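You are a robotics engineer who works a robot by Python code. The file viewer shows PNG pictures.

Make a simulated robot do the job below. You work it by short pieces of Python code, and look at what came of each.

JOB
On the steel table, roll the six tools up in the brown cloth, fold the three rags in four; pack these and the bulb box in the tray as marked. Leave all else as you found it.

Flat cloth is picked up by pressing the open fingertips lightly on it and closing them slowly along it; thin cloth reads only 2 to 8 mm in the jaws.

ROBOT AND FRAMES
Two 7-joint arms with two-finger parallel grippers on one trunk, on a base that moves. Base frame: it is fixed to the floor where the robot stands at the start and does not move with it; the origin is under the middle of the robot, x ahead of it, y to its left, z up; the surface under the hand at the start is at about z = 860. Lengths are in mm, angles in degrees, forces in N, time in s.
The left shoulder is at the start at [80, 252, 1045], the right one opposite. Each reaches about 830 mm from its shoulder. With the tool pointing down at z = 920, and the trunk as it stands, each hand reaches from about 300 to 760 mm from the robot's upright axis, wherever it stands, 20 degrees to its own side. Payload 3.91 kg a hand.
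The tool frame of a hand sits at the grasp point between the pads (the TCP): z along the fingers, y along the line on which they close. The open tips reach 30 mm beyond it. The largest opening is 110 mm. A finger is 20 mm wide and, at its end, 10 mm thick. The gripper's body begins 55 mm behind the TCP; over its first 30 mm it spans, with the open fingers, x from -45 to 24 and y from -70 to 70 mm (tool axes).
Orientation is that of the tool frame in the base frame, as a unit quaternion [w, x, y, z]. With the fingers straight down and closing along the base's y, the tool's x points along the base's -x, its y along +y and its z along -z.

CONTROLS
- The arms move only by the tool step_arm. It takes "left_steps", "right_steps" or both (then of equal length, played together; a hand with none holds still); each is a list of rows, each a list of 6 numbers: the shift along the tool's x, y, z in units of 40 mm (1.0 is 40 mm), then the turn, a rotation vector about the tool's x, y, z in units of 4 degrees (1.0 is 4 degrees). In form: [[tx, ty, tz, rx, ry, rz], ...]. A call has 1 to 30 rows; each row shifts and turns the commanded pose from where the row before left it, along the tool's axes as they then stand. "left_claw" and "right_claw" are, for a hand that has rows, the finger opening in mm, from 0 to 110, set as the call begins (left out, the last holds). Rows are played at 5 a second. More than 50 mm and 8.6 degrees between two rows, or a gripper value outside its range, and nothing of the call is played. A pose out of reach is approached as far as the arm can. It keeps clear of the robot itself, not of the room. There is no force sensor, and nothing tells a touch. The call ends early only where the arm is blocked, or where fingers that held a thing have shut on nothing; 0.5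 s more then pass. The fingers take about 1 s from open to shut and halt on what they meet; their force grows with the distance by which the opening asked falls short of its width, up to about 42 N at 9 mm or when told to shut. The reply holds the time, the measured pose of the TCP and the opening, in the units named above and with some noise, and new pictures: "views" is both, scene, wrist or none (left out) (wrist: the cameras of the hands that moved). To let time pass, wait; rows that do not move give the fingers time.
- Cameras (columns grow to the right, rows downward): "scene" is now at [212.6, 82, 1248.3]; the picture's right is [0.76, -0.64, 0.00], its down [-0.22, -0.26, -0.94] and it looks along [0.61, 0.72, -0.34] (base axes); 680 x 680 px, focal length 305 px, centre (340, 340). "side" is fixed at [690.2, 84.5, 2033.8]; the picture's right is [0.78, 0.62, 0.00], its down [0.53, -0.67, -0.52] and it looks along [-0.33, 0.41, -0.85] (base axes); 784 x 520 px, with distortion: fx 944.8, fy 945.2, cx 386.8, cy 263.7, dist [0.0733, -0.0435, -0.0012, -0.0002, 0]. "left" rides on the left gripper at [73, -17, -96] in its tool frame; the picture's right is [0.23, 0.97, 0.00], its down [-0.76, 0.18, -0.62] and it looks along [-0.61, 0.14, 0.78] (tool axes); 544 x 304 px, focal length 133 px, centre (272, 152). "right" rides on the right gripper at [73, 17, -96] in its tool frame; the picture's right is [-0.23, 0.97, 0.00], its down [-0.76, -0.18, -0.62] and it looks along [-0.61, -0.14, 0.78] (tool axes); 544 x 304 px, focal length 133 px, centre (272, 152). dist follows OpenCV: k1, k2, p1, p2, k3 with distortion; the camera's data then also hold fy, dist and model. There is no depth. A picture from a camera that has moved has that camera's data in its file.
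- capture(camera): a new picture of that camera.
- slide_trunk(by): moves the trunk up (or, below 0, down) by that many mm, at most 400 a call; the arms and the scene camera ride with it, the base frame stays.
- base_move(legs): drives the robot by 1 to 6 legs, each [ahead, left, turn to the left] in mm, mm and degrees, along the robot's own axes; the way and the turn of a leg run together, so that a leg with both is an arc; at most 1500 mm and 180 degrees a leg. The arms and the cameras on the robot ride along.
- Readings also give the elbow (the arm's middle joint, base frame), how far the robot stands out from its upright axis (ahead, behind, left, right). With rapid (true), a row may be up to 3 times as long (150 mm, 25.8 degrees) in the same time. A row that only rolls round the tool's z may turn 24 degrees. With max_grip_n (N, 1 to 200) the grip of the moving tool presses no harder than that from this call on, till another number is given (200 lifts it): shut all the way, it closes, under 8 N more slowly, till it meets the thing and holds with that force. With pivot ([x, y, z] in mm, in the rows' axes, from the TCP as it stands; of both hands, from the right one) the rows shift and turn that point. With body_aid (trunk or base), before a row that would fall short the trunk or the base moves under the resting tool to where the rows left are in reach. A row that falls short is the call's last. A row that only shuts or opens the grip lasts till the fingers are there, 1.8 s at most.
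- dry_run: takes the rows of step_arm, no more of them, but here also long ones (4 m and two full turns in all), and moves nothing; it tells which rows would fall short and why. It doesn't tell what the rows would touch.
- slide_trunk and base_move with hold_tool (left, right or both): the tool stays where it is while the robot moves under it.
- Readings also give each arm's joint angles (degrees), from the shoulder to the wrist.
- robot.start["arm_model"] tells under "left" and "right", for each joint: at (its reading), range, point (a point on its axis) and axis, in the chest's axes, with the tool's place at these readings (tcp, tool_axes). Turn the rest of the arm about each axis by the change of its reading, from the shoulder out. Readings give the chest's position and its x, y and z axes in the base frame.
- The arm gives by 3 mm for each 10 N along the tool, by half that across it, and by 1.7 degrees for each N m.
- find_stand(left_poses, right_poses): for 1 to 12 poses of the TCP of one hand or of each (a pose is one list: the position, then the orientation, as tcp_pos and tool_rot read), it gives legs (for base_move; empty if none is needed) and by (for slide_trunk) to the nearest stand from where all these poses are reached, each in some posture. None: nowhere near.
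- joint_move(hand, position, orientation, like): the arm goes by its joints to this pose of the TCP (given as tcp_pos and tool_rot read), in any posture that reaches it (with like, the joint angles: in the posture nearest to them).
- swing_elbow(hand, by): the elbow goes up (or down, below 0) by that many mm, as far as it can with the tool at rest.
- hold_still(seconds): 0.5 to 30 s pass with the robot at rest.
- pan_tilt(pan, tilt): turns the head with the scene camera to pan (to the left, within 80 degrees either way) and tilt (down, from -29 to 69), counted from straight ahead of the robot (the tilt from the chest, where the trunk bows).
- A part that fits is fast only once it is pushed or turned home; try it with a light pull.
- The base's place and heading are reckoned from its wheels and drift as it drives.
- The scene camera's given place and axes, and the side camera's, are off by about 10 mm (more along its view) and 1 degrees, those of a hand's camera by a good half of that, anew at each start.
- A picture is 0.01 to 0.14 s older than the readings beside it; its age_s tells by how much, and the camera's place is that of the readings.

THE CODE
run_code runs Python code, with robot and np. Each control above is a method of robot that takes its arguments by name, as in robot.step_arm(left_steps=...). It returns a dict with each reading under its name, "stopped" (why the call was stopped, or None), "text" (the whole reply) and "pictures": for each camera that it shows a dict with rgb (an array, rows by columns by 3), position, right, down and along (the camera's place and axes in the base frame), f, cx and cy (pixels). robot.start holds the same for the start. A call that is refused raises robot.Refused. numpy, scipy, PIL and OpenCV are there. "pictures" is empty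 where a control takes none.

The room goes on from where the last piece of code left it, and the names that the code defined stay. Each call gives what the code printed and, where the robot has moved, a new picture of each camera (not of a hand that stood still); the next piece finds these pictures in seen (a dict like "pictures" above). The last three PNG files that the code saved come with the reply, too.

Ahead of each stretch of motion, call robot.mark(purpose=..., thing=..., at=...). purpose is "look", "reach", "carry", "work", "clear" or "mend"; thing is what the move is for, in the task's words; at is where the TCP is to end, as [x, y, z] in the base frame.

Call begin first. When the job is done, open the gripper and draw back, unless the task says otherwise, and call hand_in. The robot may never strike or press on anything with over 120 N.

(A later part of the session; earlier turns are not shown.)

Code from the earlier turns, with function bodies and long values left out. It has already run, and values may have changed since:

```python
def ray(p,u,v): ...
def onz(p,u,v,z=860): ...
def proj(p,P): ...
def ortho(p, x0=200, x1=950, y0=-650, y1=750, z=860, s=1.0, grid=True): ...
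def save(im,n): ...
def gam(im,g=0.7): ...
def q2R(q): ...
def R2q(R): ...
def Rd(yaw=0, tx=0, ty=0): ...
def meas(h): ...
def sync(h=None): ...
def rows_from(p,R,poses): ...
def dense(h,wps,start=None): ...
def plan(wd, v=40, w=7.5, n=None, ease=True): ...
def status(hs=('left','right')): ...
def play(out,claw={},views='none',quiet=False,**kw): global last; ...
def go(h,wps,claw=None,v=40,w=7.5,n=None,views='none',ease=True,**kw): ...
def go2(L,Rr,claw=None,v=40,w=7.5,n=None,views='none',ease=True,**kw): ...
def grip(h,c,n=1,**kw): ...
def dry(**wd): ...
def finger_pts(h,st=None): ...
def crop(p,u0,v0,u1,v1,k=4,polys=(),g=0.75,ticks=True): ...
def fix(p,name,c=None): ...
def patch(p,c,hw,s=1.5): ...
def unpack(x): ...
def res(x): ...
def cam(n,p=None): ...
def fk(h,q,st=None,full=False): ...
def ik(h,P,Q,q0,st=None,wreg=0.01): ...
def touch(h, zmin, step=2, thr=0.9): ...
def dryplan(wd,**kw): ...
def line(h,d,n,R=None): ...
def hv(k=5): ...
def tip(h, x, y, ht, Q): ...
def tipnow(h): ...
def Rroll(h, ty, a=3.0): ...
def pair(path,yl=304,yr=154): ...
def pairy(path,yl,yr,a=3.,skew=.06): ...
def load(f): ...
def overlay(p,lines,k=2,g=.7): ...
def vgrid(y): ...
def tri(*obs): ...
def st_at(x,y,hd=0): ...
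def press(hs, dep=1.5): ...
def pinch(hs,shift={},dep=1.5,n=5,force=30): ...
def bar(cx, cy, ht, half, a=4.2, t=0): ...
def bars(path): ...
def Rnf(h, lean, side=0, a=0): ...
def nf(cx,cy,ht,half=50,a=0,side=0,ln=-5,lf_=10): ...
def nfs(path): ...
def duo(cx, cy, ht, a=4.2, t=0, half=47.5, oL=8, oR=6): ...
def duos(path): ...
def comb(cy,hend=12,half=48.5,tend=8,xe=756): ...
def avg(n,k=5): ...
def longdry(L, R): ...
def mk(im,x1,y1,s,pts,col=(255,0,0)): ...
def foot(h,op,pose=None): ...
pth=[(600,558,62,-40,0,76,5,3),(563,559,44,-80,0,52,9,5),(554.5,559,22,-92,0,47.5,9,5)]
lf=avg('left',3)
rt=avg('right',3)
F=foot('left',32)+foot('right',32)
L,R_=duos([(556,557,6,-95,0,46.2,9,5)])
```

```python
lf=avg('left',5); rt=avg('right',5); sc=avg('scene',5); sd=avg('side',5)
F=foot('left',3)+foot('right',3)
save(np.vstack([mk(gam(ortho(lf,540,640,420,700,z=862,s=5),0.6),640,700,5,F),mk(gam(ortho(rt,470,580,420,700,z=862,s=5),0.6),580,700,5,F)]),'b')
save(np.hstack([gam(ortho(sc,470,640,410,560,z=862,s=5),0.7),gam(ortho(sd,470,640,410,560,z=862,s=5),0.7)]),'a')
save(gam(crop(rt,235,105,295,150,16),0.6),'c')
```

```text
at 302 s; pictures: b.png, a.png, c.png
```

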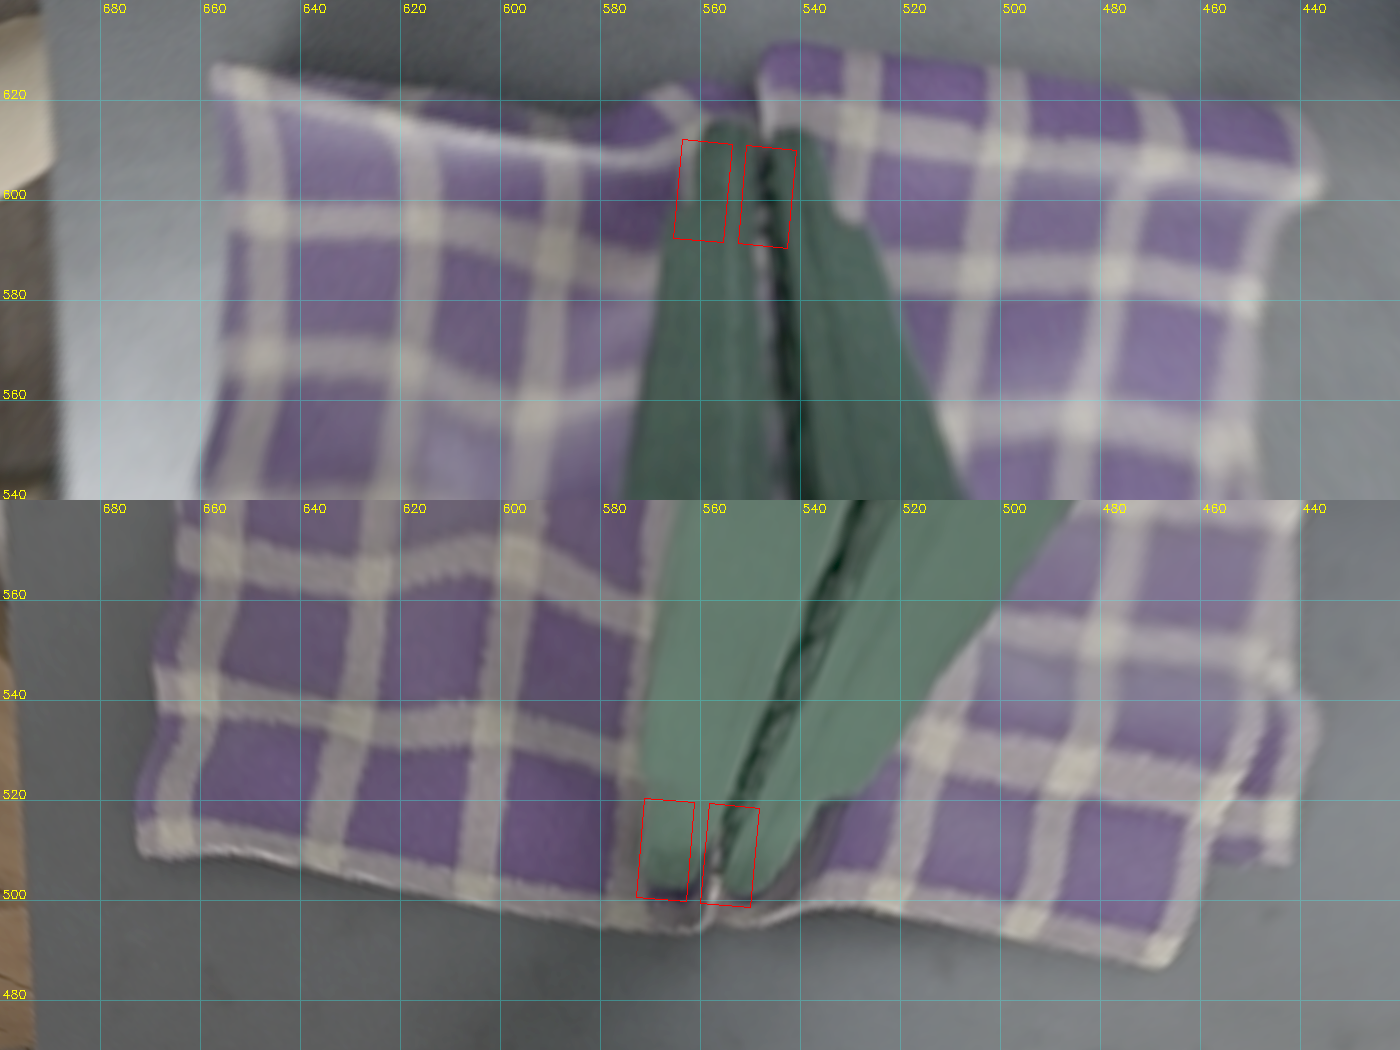

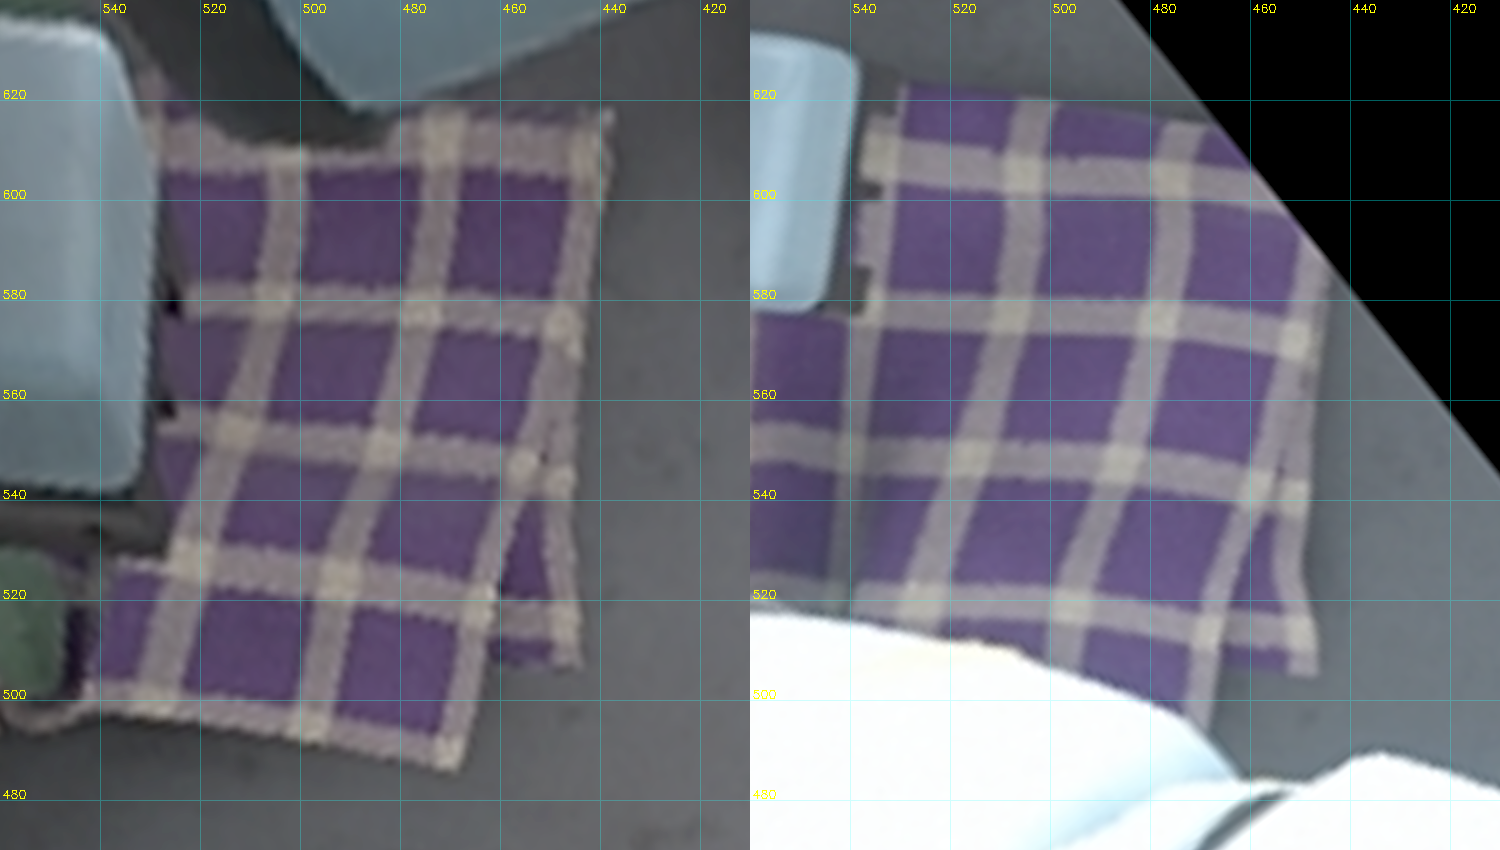

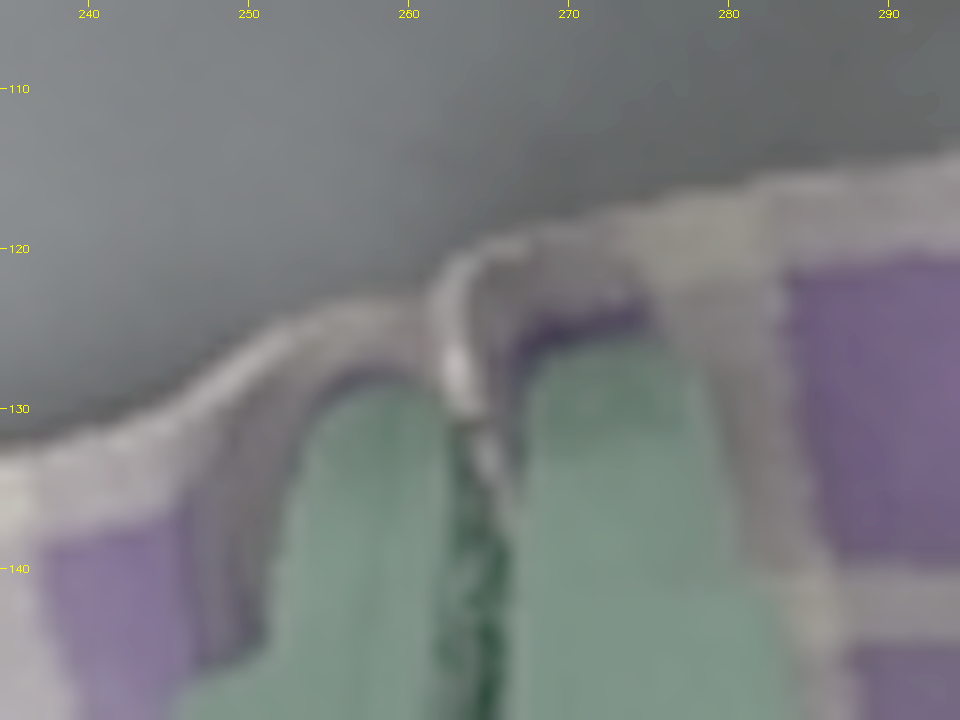

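```python
pth=[(556,557,18,-95,0,46.4,9,5),(558,553,70,-88,0,47,9,5),(566,530,135,-50,0,47.5,9,6),(574,490,158,-15,0,48,8,8),(578,470,162,4.2,0,48,8,8)]
L,R_=duos(pth)
if dryplan({'left':L,'right':R_},v=30): go2(L,R_,v=30)
sc=avg('scene',3); rt=avg('right',3); lf=avg('left',3)
save(np.hstack([gam(crop(lf,200,40,340,190,6),0.6),gam(crop(rt,200,40,340,190,6),0.6)]),'b')
save(gam(crop(sc,270,160,450,340,5),0.7),'a')
```

```text
dry: every row is in reach
left tcp [ 574.   520.5 1049.6] d [-0.2 -1.5  0.4] drot [-0.2  0.2  0.3] grip 2.7 j [132.6, 33.7, -87.7, 102.5, 106.3, -89.4, -15.5]
right tcp [ 580.5  418.9 1055.8] d [-1.3  0.9  0.1] drot [0.2 0.1 0.2] grip 2.6 j [131.2, 14.3, -85.3, 88.3, 105.1, -90.4, -18.8]
at 306 s; pictures: scene, right, left, side, b.png, a.png
```

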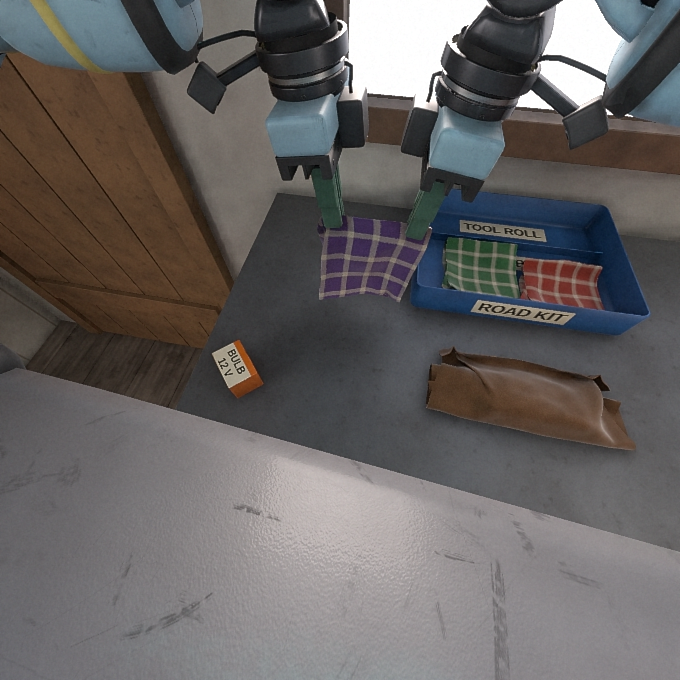

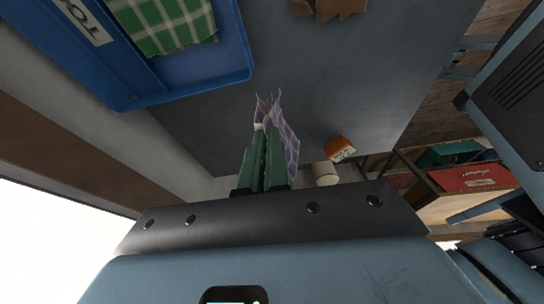

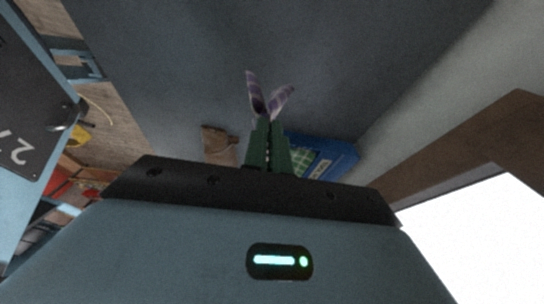

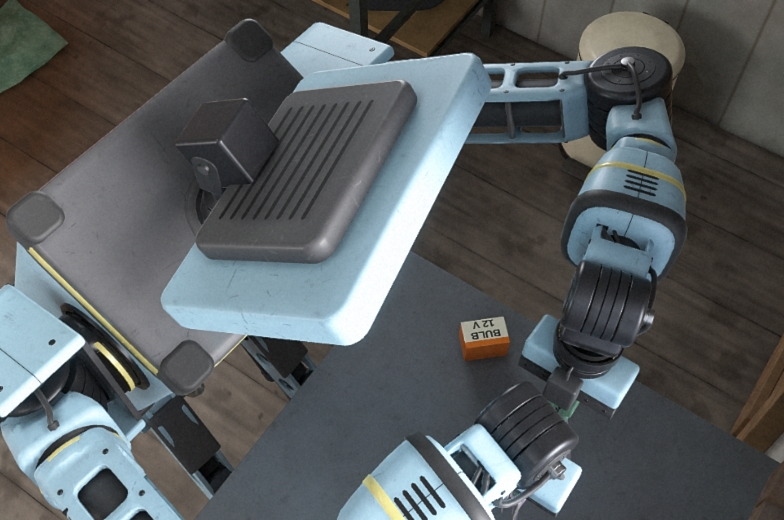

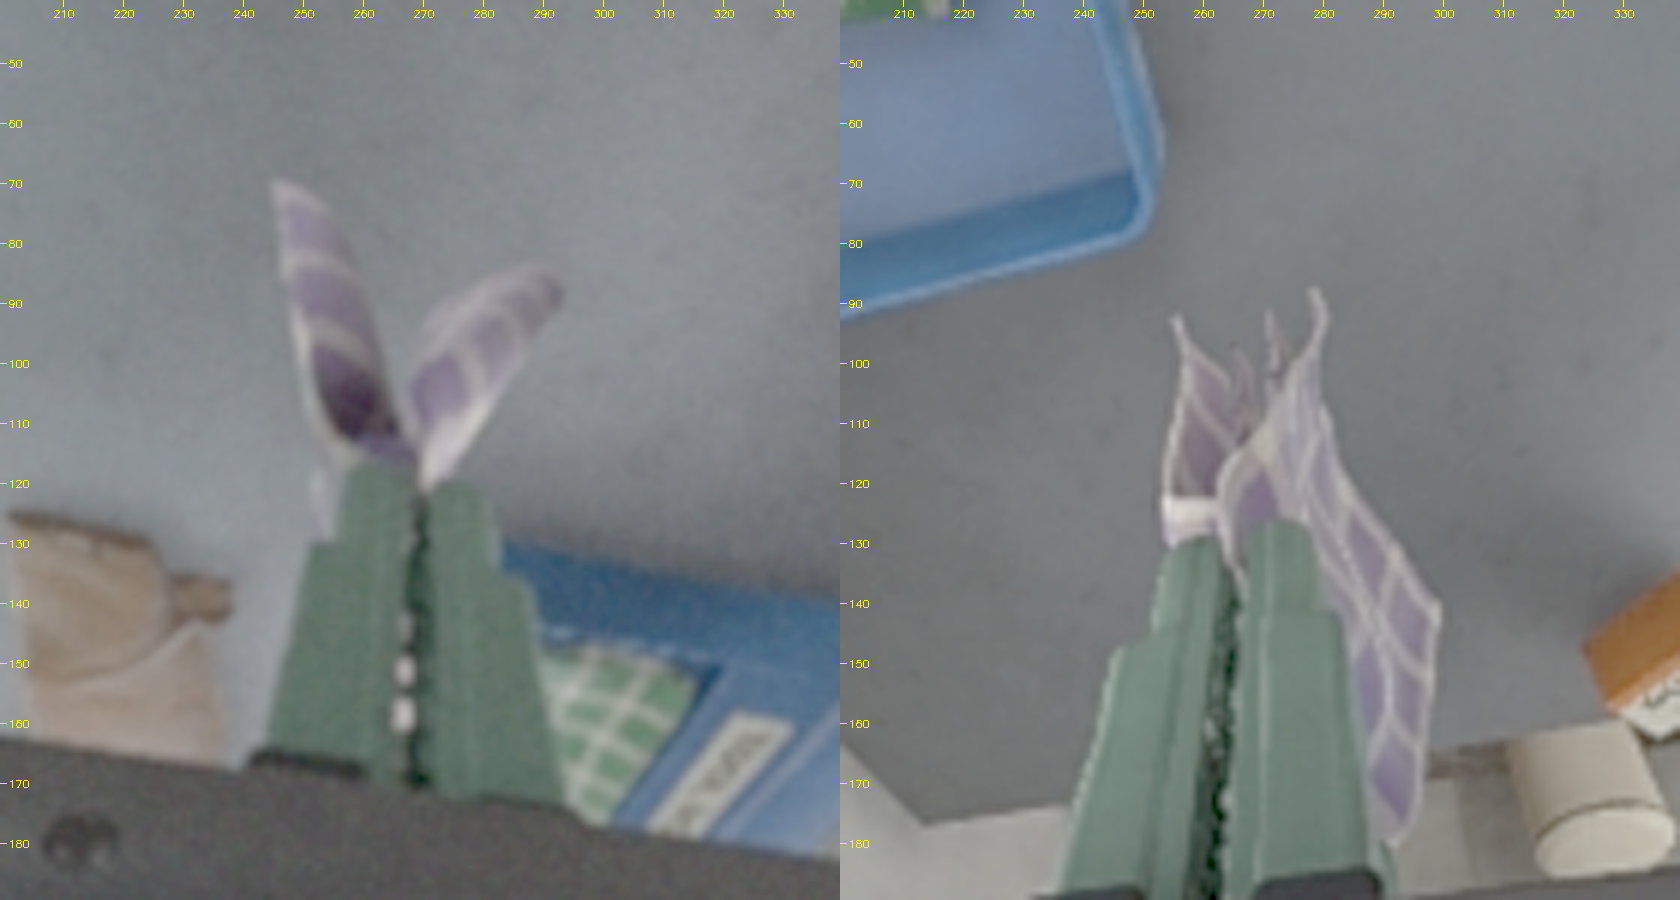

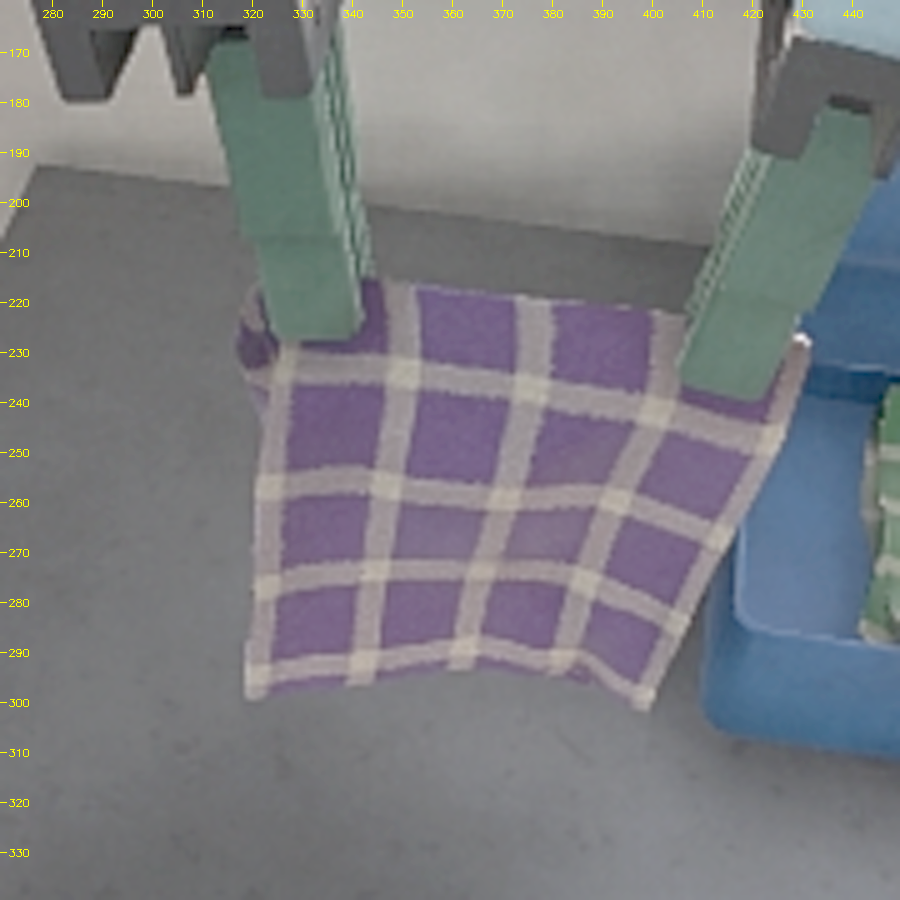

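```python
robot.mark(purpose='carry',thing='purple rag',at=[731,350,911])
last=robot.base_move(legs=[[0,-135,0]])
print(last['stopped'], last['robot x, y, heading'])
sync(); status()
print(tipnow('left'),tipnow('right'))
robot.pan_tilt(pan=0,tilt=60)
sc=avg('scene',3)
save(gam(crop(sc,200,130,480,340,4),0.75),'a')
save(gam(ortho(sc,590,880,60,440,z=868,s=3),0.75),'b')
```

```text
None [91.0, 277.8, -0.0]
left tcp [ 574.3  386.9 1050.5] d [0. 0. 0.] drot [0. 0. 0.] grip 2.7 j [132.7, 33.7, -87.7, 102.5, 106.3, -89.4, -15.5]
right tcp [ 580.3  285.4 1056.1] d [0. 0. 0.] drot [0. 0. 0.] grip 2.6 j [131.2, 14.3, -85.3, 88.3, 105.1, -90.4, -18.8]
[574.51 382.55 163.32] [579.93 289.66 162.41]
at 310 s; pictures: scene, right, left, side, a.png, b.png
```

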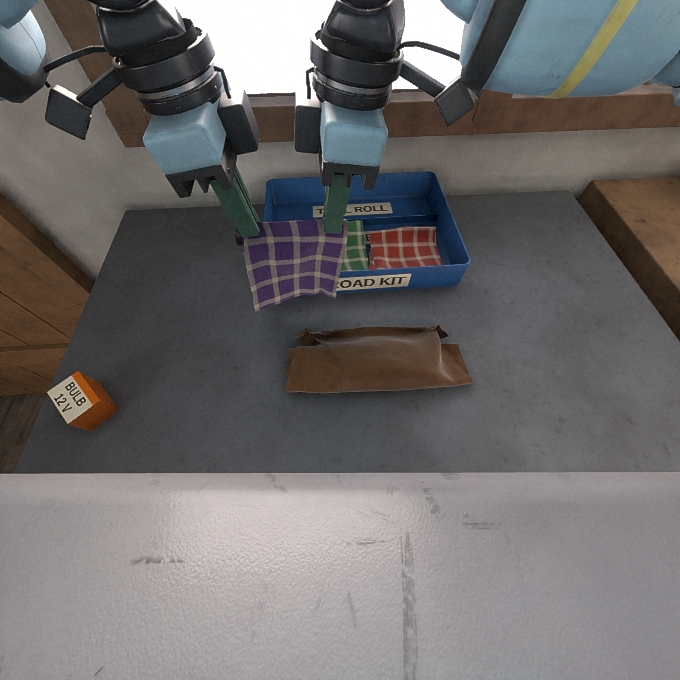

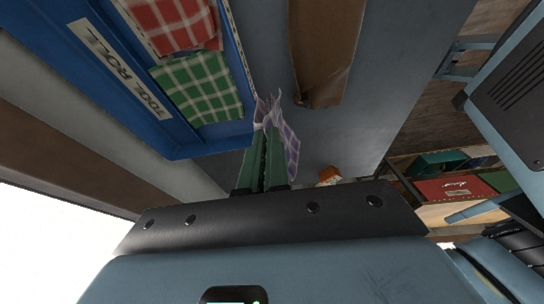

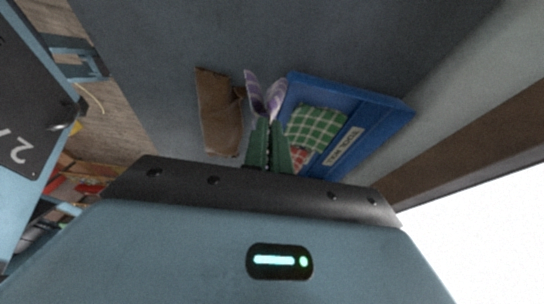

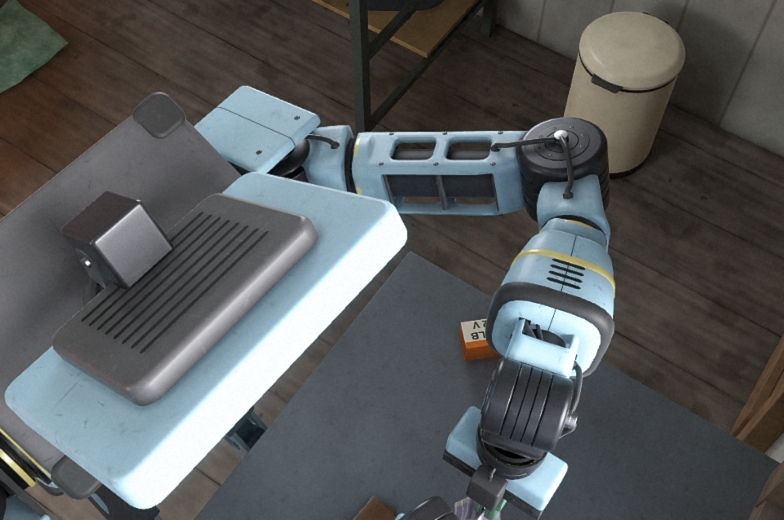

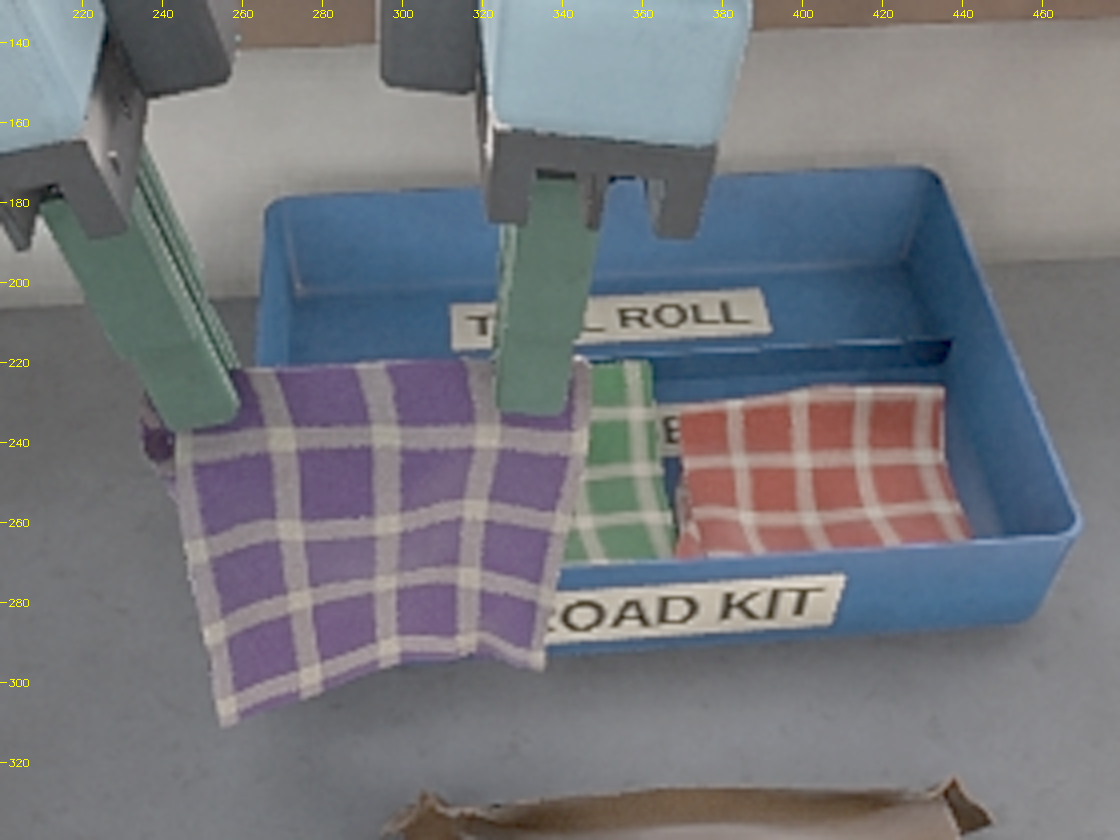

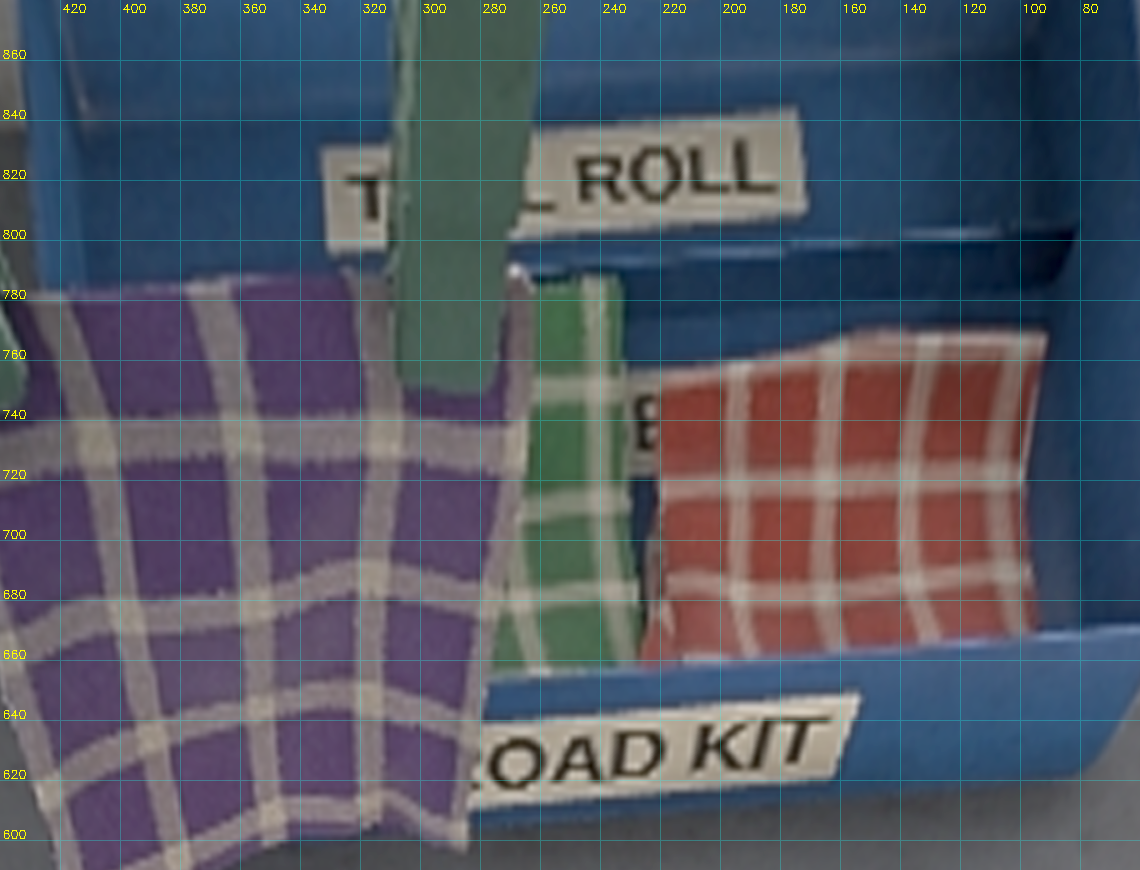

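```python
comb=[(582,300,146,4.2,0,48,8,8),(592,285,134,4.2,0,48,8,8),(630,286,113,4.2,0,48,8,8),(658,288,80,4.2,0,48,8,8),(682,290,50,4.2,0,48,8,8),(706,292,34,4.2,0,48,8,8),(737,294,23,4.2,0,48,8,8)]
relz=[(741,294,24,4.2,-1,48,8,8),(752,295,29,4.2,-7,48,8,8),(750,295,46,4.2,-11,48,8,8),(715,292,95,4.2,-8,52,8,8)]
L,R_=duos(comb+relz); longdry(L,R_)
L,R_=duos(comb)
if dryplan({'left':L,'right':R_},v=18): go2(L,R_,v=18)
sc=avg('scene',3); rt=avg('right',3); lf=avg('left',3)
save(np.hstack([gam(crop(lf,130,50,340,190,4),0.6),gam(crop(rt,200,50,410,190,4),0.6)]),'b')
save(gam(crop(sc,250,170,420,300,6),0.7),'a')
```

```text
every row is in reach
dry: every row is in reach
left tcp [732.6 343.7 910.4] d [-0.6 -2.3  0.2] drot [-0.2  0.  -0.1] grip 2.7 j [117.7, 11.0, -92.8, 54.9, 96.7, -81.2, -42.6]
right tcp [740.2 241.8 917.6] d [-0.6 -0.2  0.9] drot [0.2 0.1 0.3] grip 2.6 j [116.8, 3.1, -89.3, 43.9, 95.2, -84.5, -54.0]
at 313 s; pictures: scene, right, left, side, b.png, a.png
```

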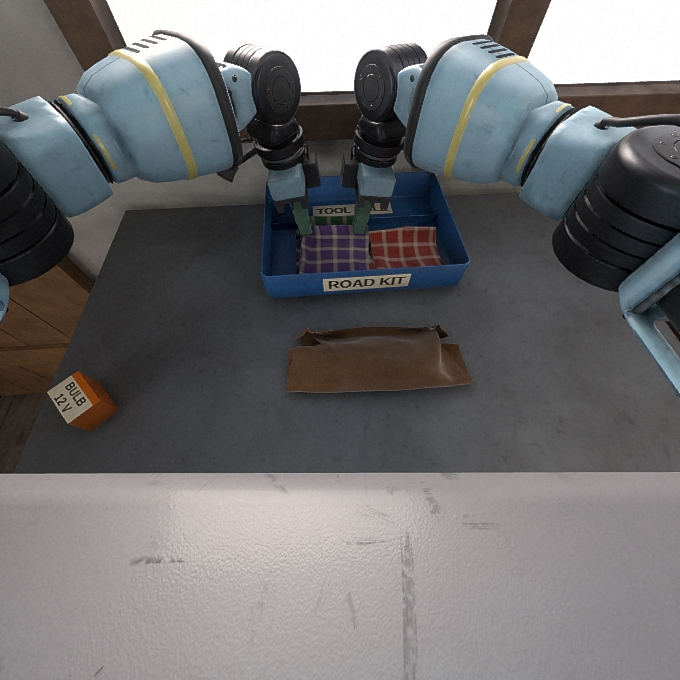

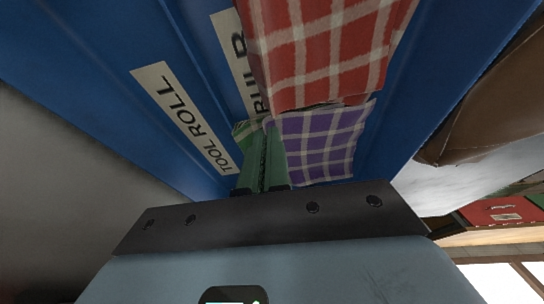

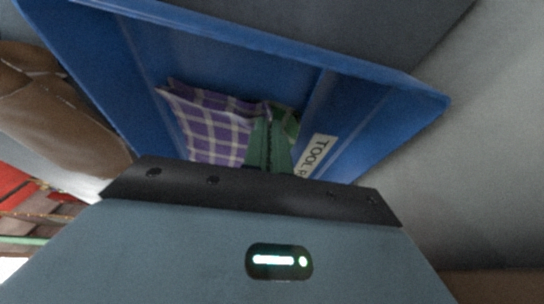

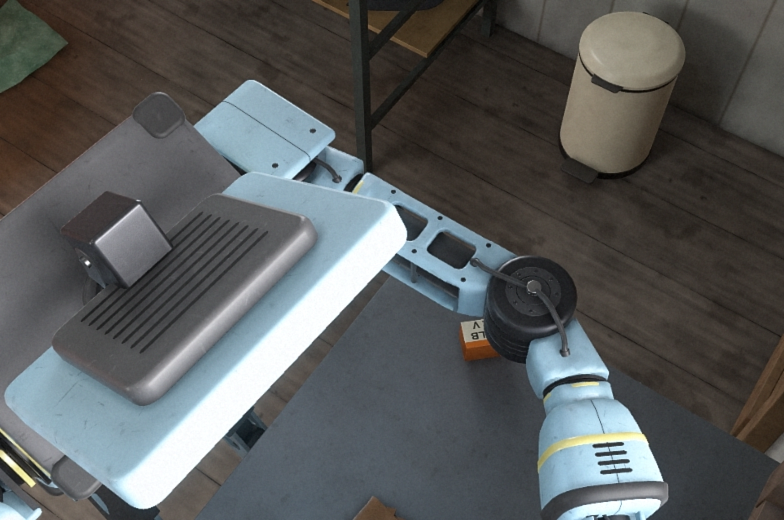

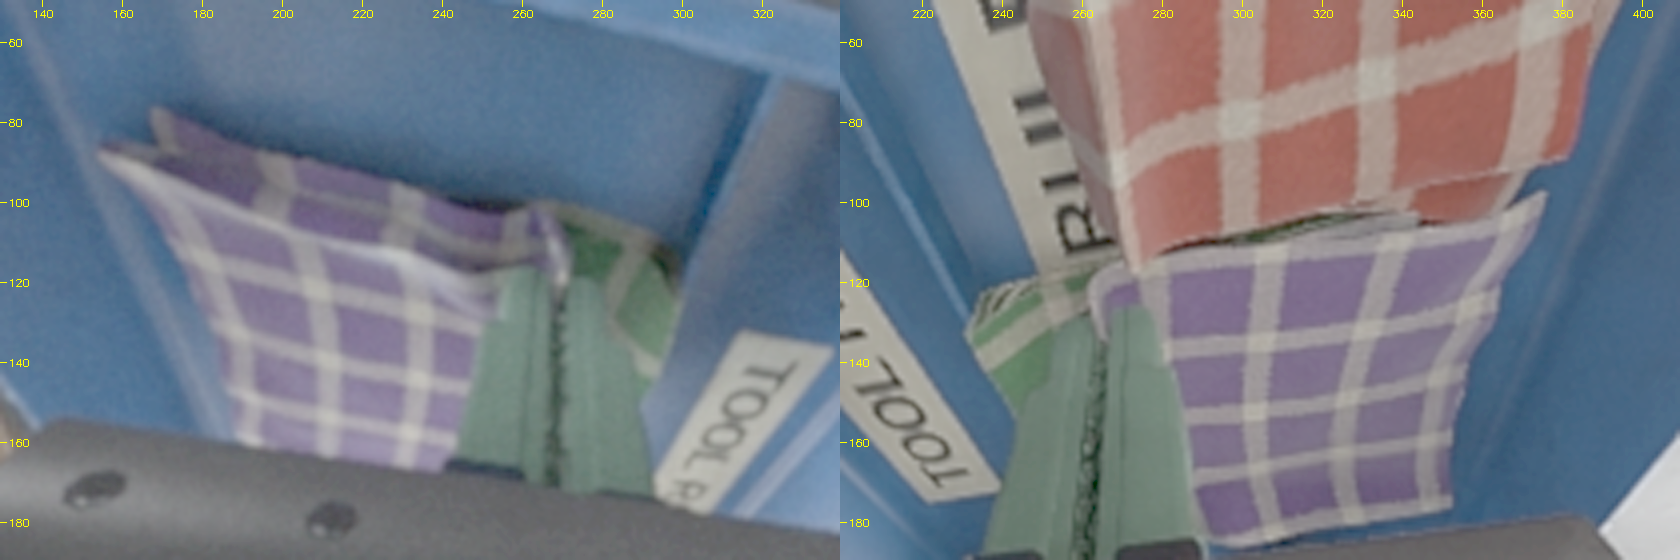

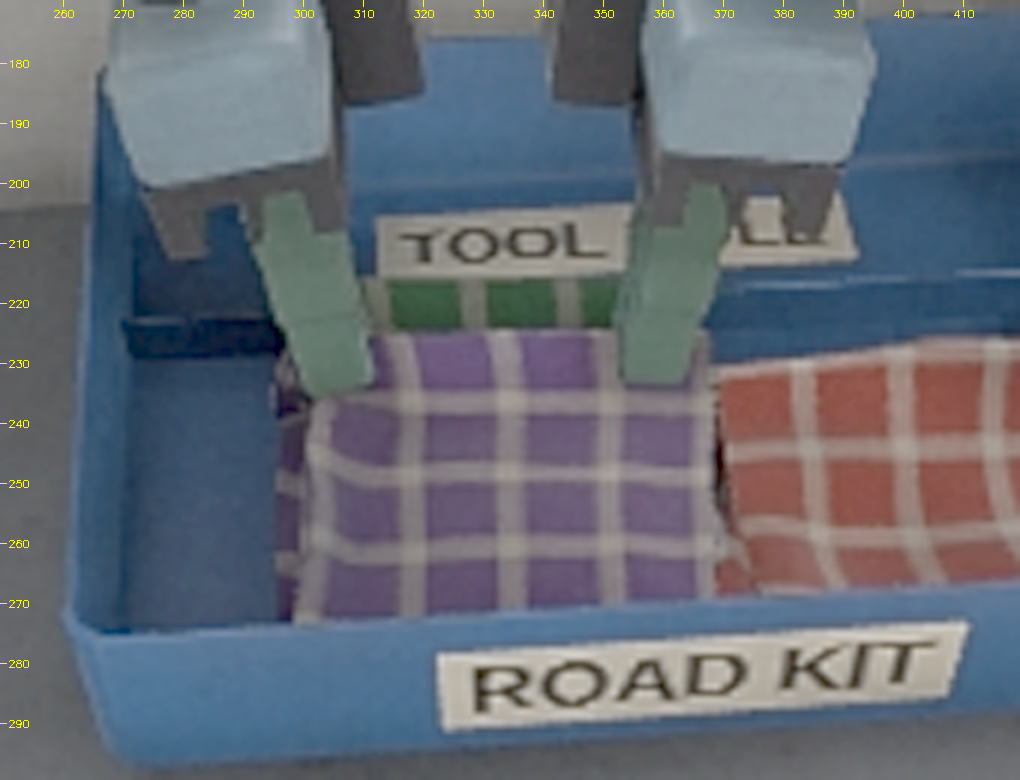

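```python
robot.mark(purpose='clear',thing='purple rag',at=[690,350,995])
relz=[(740,294,24,4.2,-1,48,8,8),(751,295,30,4.2,-7,48,8,8),(750,295,47,4.2,-11,48,8,8),(720,292,85,4.2,-9,54,8,7),(680,285,108,4.2,-4,66,7,5)]
L,R_=duos(relz)
if dryplan({'left':L,'right':R_},v=16): go2(L,R_,claw=13,v=16)
sc=avg('scene',5); rt=avg('right',5); lf=avg('left',5)
save(np.hstack([gam(crop(lf,170,40,380,190,4),0.6),gam(crop(rt,170,0,380,150,4),0.6)]),'b')
save(gam(crop(sc,255,170,475,300,6),0.7),'a')
```

```text
dry: every row is in reach
left tcp [672.6 353.4 995.8] d [-0.2 -0.9  0.6] drot [ 0.1 -0.2 -0. ] grip 12.7 j [127.1, 21.6, -91.9, 80.5, 97.2, -84.5, -27.0]
right tcp [ 682.4  215.1 1001.7] d [-0.5 -1.3 -0.1] drot [-0.1 -0.1  0.2] grip 12.6 j [127.1, 16.9, -91.2, 74.2, 97.4, -87.3, -37.2]
at 316 s; pictures: scene, right, left, side, b.png, a.png
```

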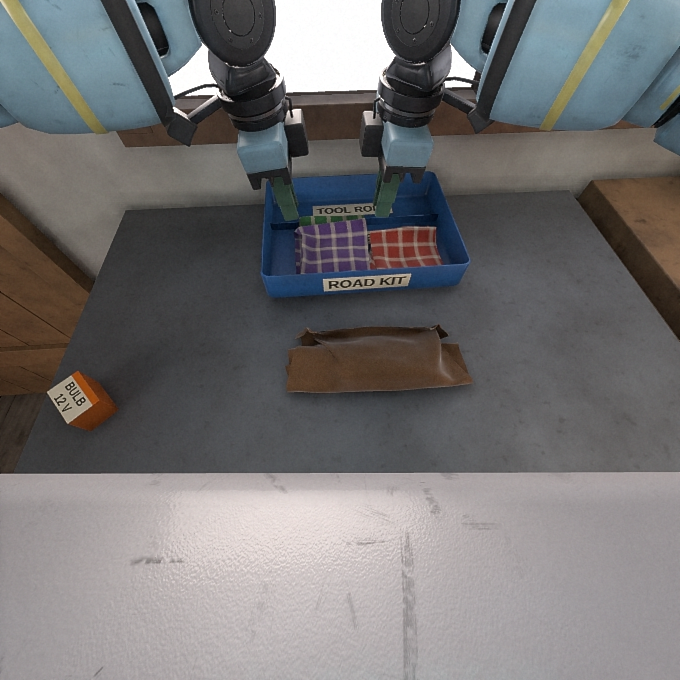

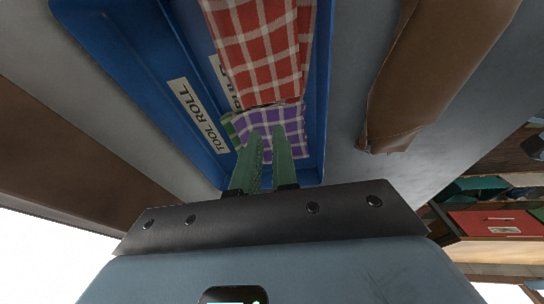

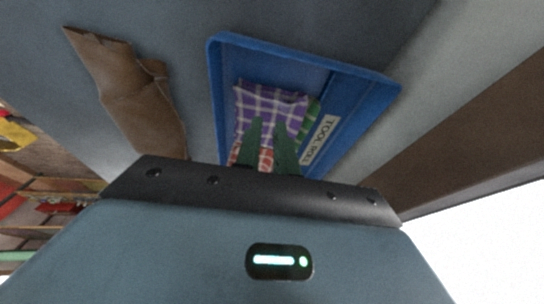

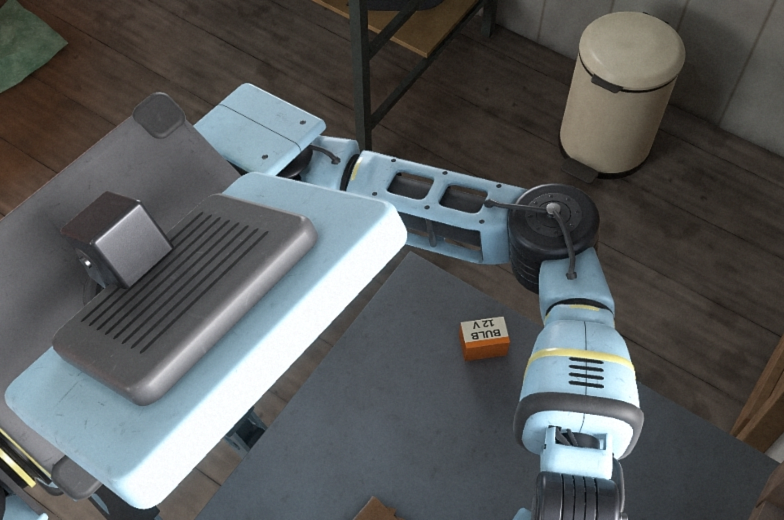

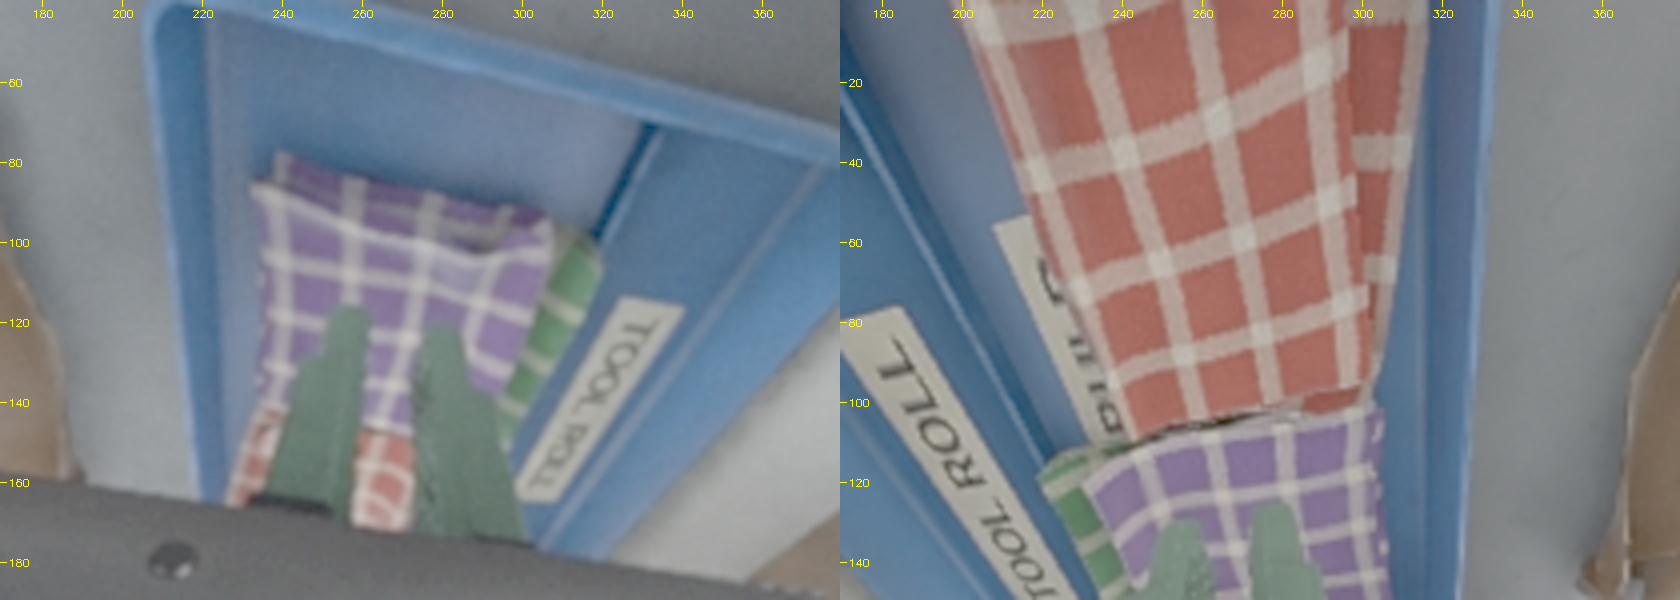

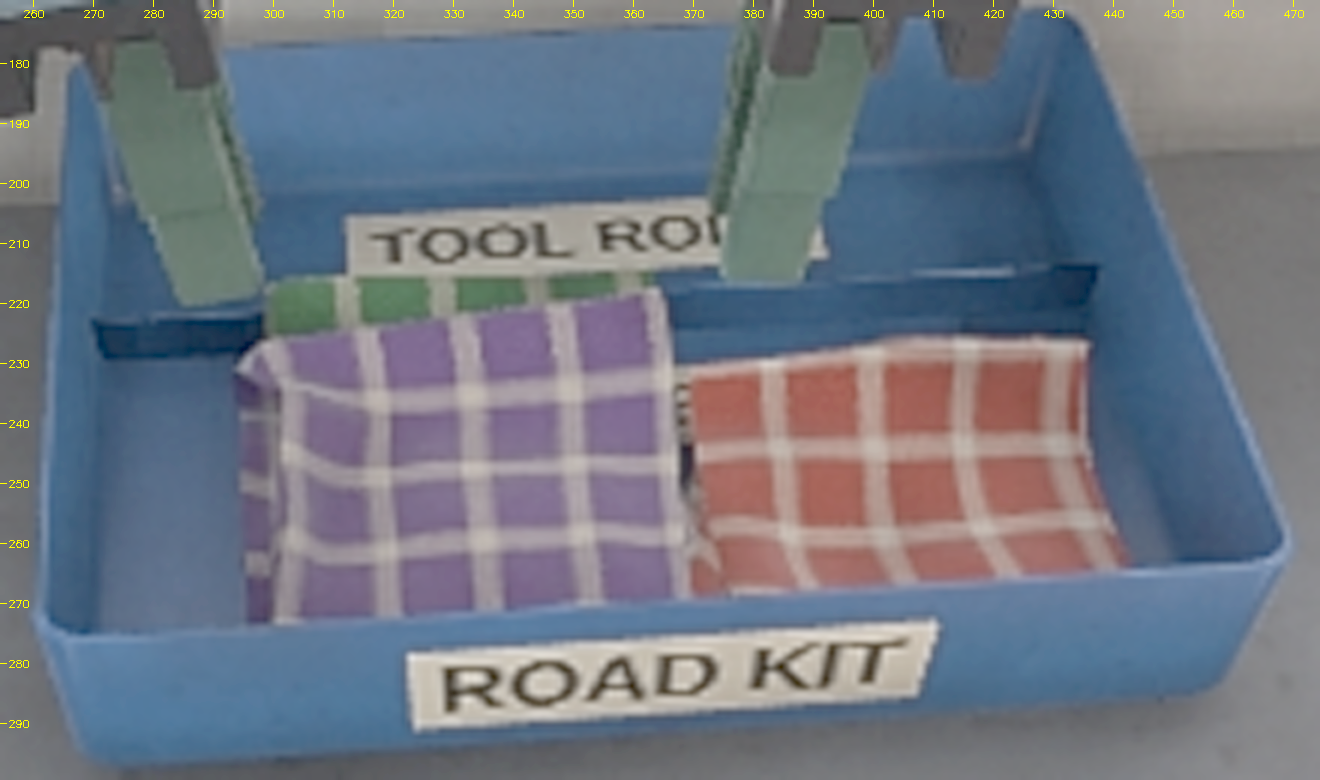

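```python
print('green FL',tri((sc,299,217),(lf,319.5,103)))
print('green FR',tri((sc,364,215),(rt,219,117)))
print('purple FR',tri((sc,364.5,217.5),(rt,229.5,119)))
print('purple FL',tri((sc,297,227),(lf,307,97)))
print('divider L',tri((sc,270,222.5),(lf,333,69.5)))
print('red FL',tri((sc,370,231),(rt,243,108.5)))
for (a,b,c,d) in [(383.5,230,236,93),(399.5,227.5,228,72),(415.5,227,219,43),(430,227,207,8),(384.5,244,257,86),(401,244,250,66),(416,243.5,241,38),(431,243,231,3),(386,258,275,80),(402,259,270,59),(418,258.5,263,28)]:
    print((a,b),tri((sc,a,b),(rt,c,d)))
save(gam(ortho(rt,600,800,80,380,z=868,s=4),0.65),'a')
save(gam(ortho(lf,600,860,220,440,z=868,s=4),0.65),'b')
```

```text
green FL (array([763.41, 355.84, 889.48]), [array([-1.4,  1.7]), array([0.6, 2.5])])
green FR (array([777.45, 231.7 , 887.82]), [array([-0.3, -0.5]), array([ 0.3, -0.5])])
purple FR (array([755.92, 232.13, 898.56]), [array([-0.1, -0.2]), array([ 0.1, -0.2])])
purple FL (array([740.77, 358.31, 886.23]), [array([-1.3,  1.4]), array([0.5, 2.3])])
divider L (array([751.43, 405.33, 891.04]), [array([ 0.2, -0.2]), array([-0. , -0.5])])
red FL (array([732.98, 222.31, 887.49]), [array([-0.2, -0.2]), array([ 0.1, -0.3])])
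(383.5, 230) (array([736.07, 197.66, 887.38]), [array([-0.3, -0.3]), array([ 0.2, -0.5])])
(399.5, 227.5) (array([735.63, 169.33, 893.17]), [array([-0.3, -0.2]), array([ 0.1, -0.5])])
(415.5, 227) (array([734.71, 140.49, 894.77]), [array([-0.1, -0.1]), array([ 0. , -0.3])])
(430, 227) (array([735.96, 113.48, 893.6 ]), [array([-0., -0.]), array([-0., -0.])])
(384.5, 244) (array([705.82, 195.77, 880.45]), [array([0.5, 0.4]), array([-0.2,  0.8])])
(401, 244) (array([708.24, 167.96, 880.14]), [array([-0.8, -0.5]), array([ 0.3, -1.4])])
(416, 243.5) (array([712.63, 139.4 , 876.9 ]), [array([-0.7, -0.3]), array([ 0.2, -1.4])])
(431, 243) (array([715.27, 110.94, 875.32]), [array([-0.5, -0.1]), array([-0. , -1.3])])
(386, 258) (array([679.7 , 193.71, 872.06]), [array([0.6, 0.4]), array([-0.3,  1. ])])
(402, 259) (array([682.34, 166.21, 868.48]), [array([-0.5, -0.2]), array([ 0.2, -0.8])])
(418, 258.5) (array([686.62, 135.5 , 864.99]), [array([-0.1, -0. ]), array([ 0. , -0.3])])
at 316 s; pictures: a.png, b.png
```

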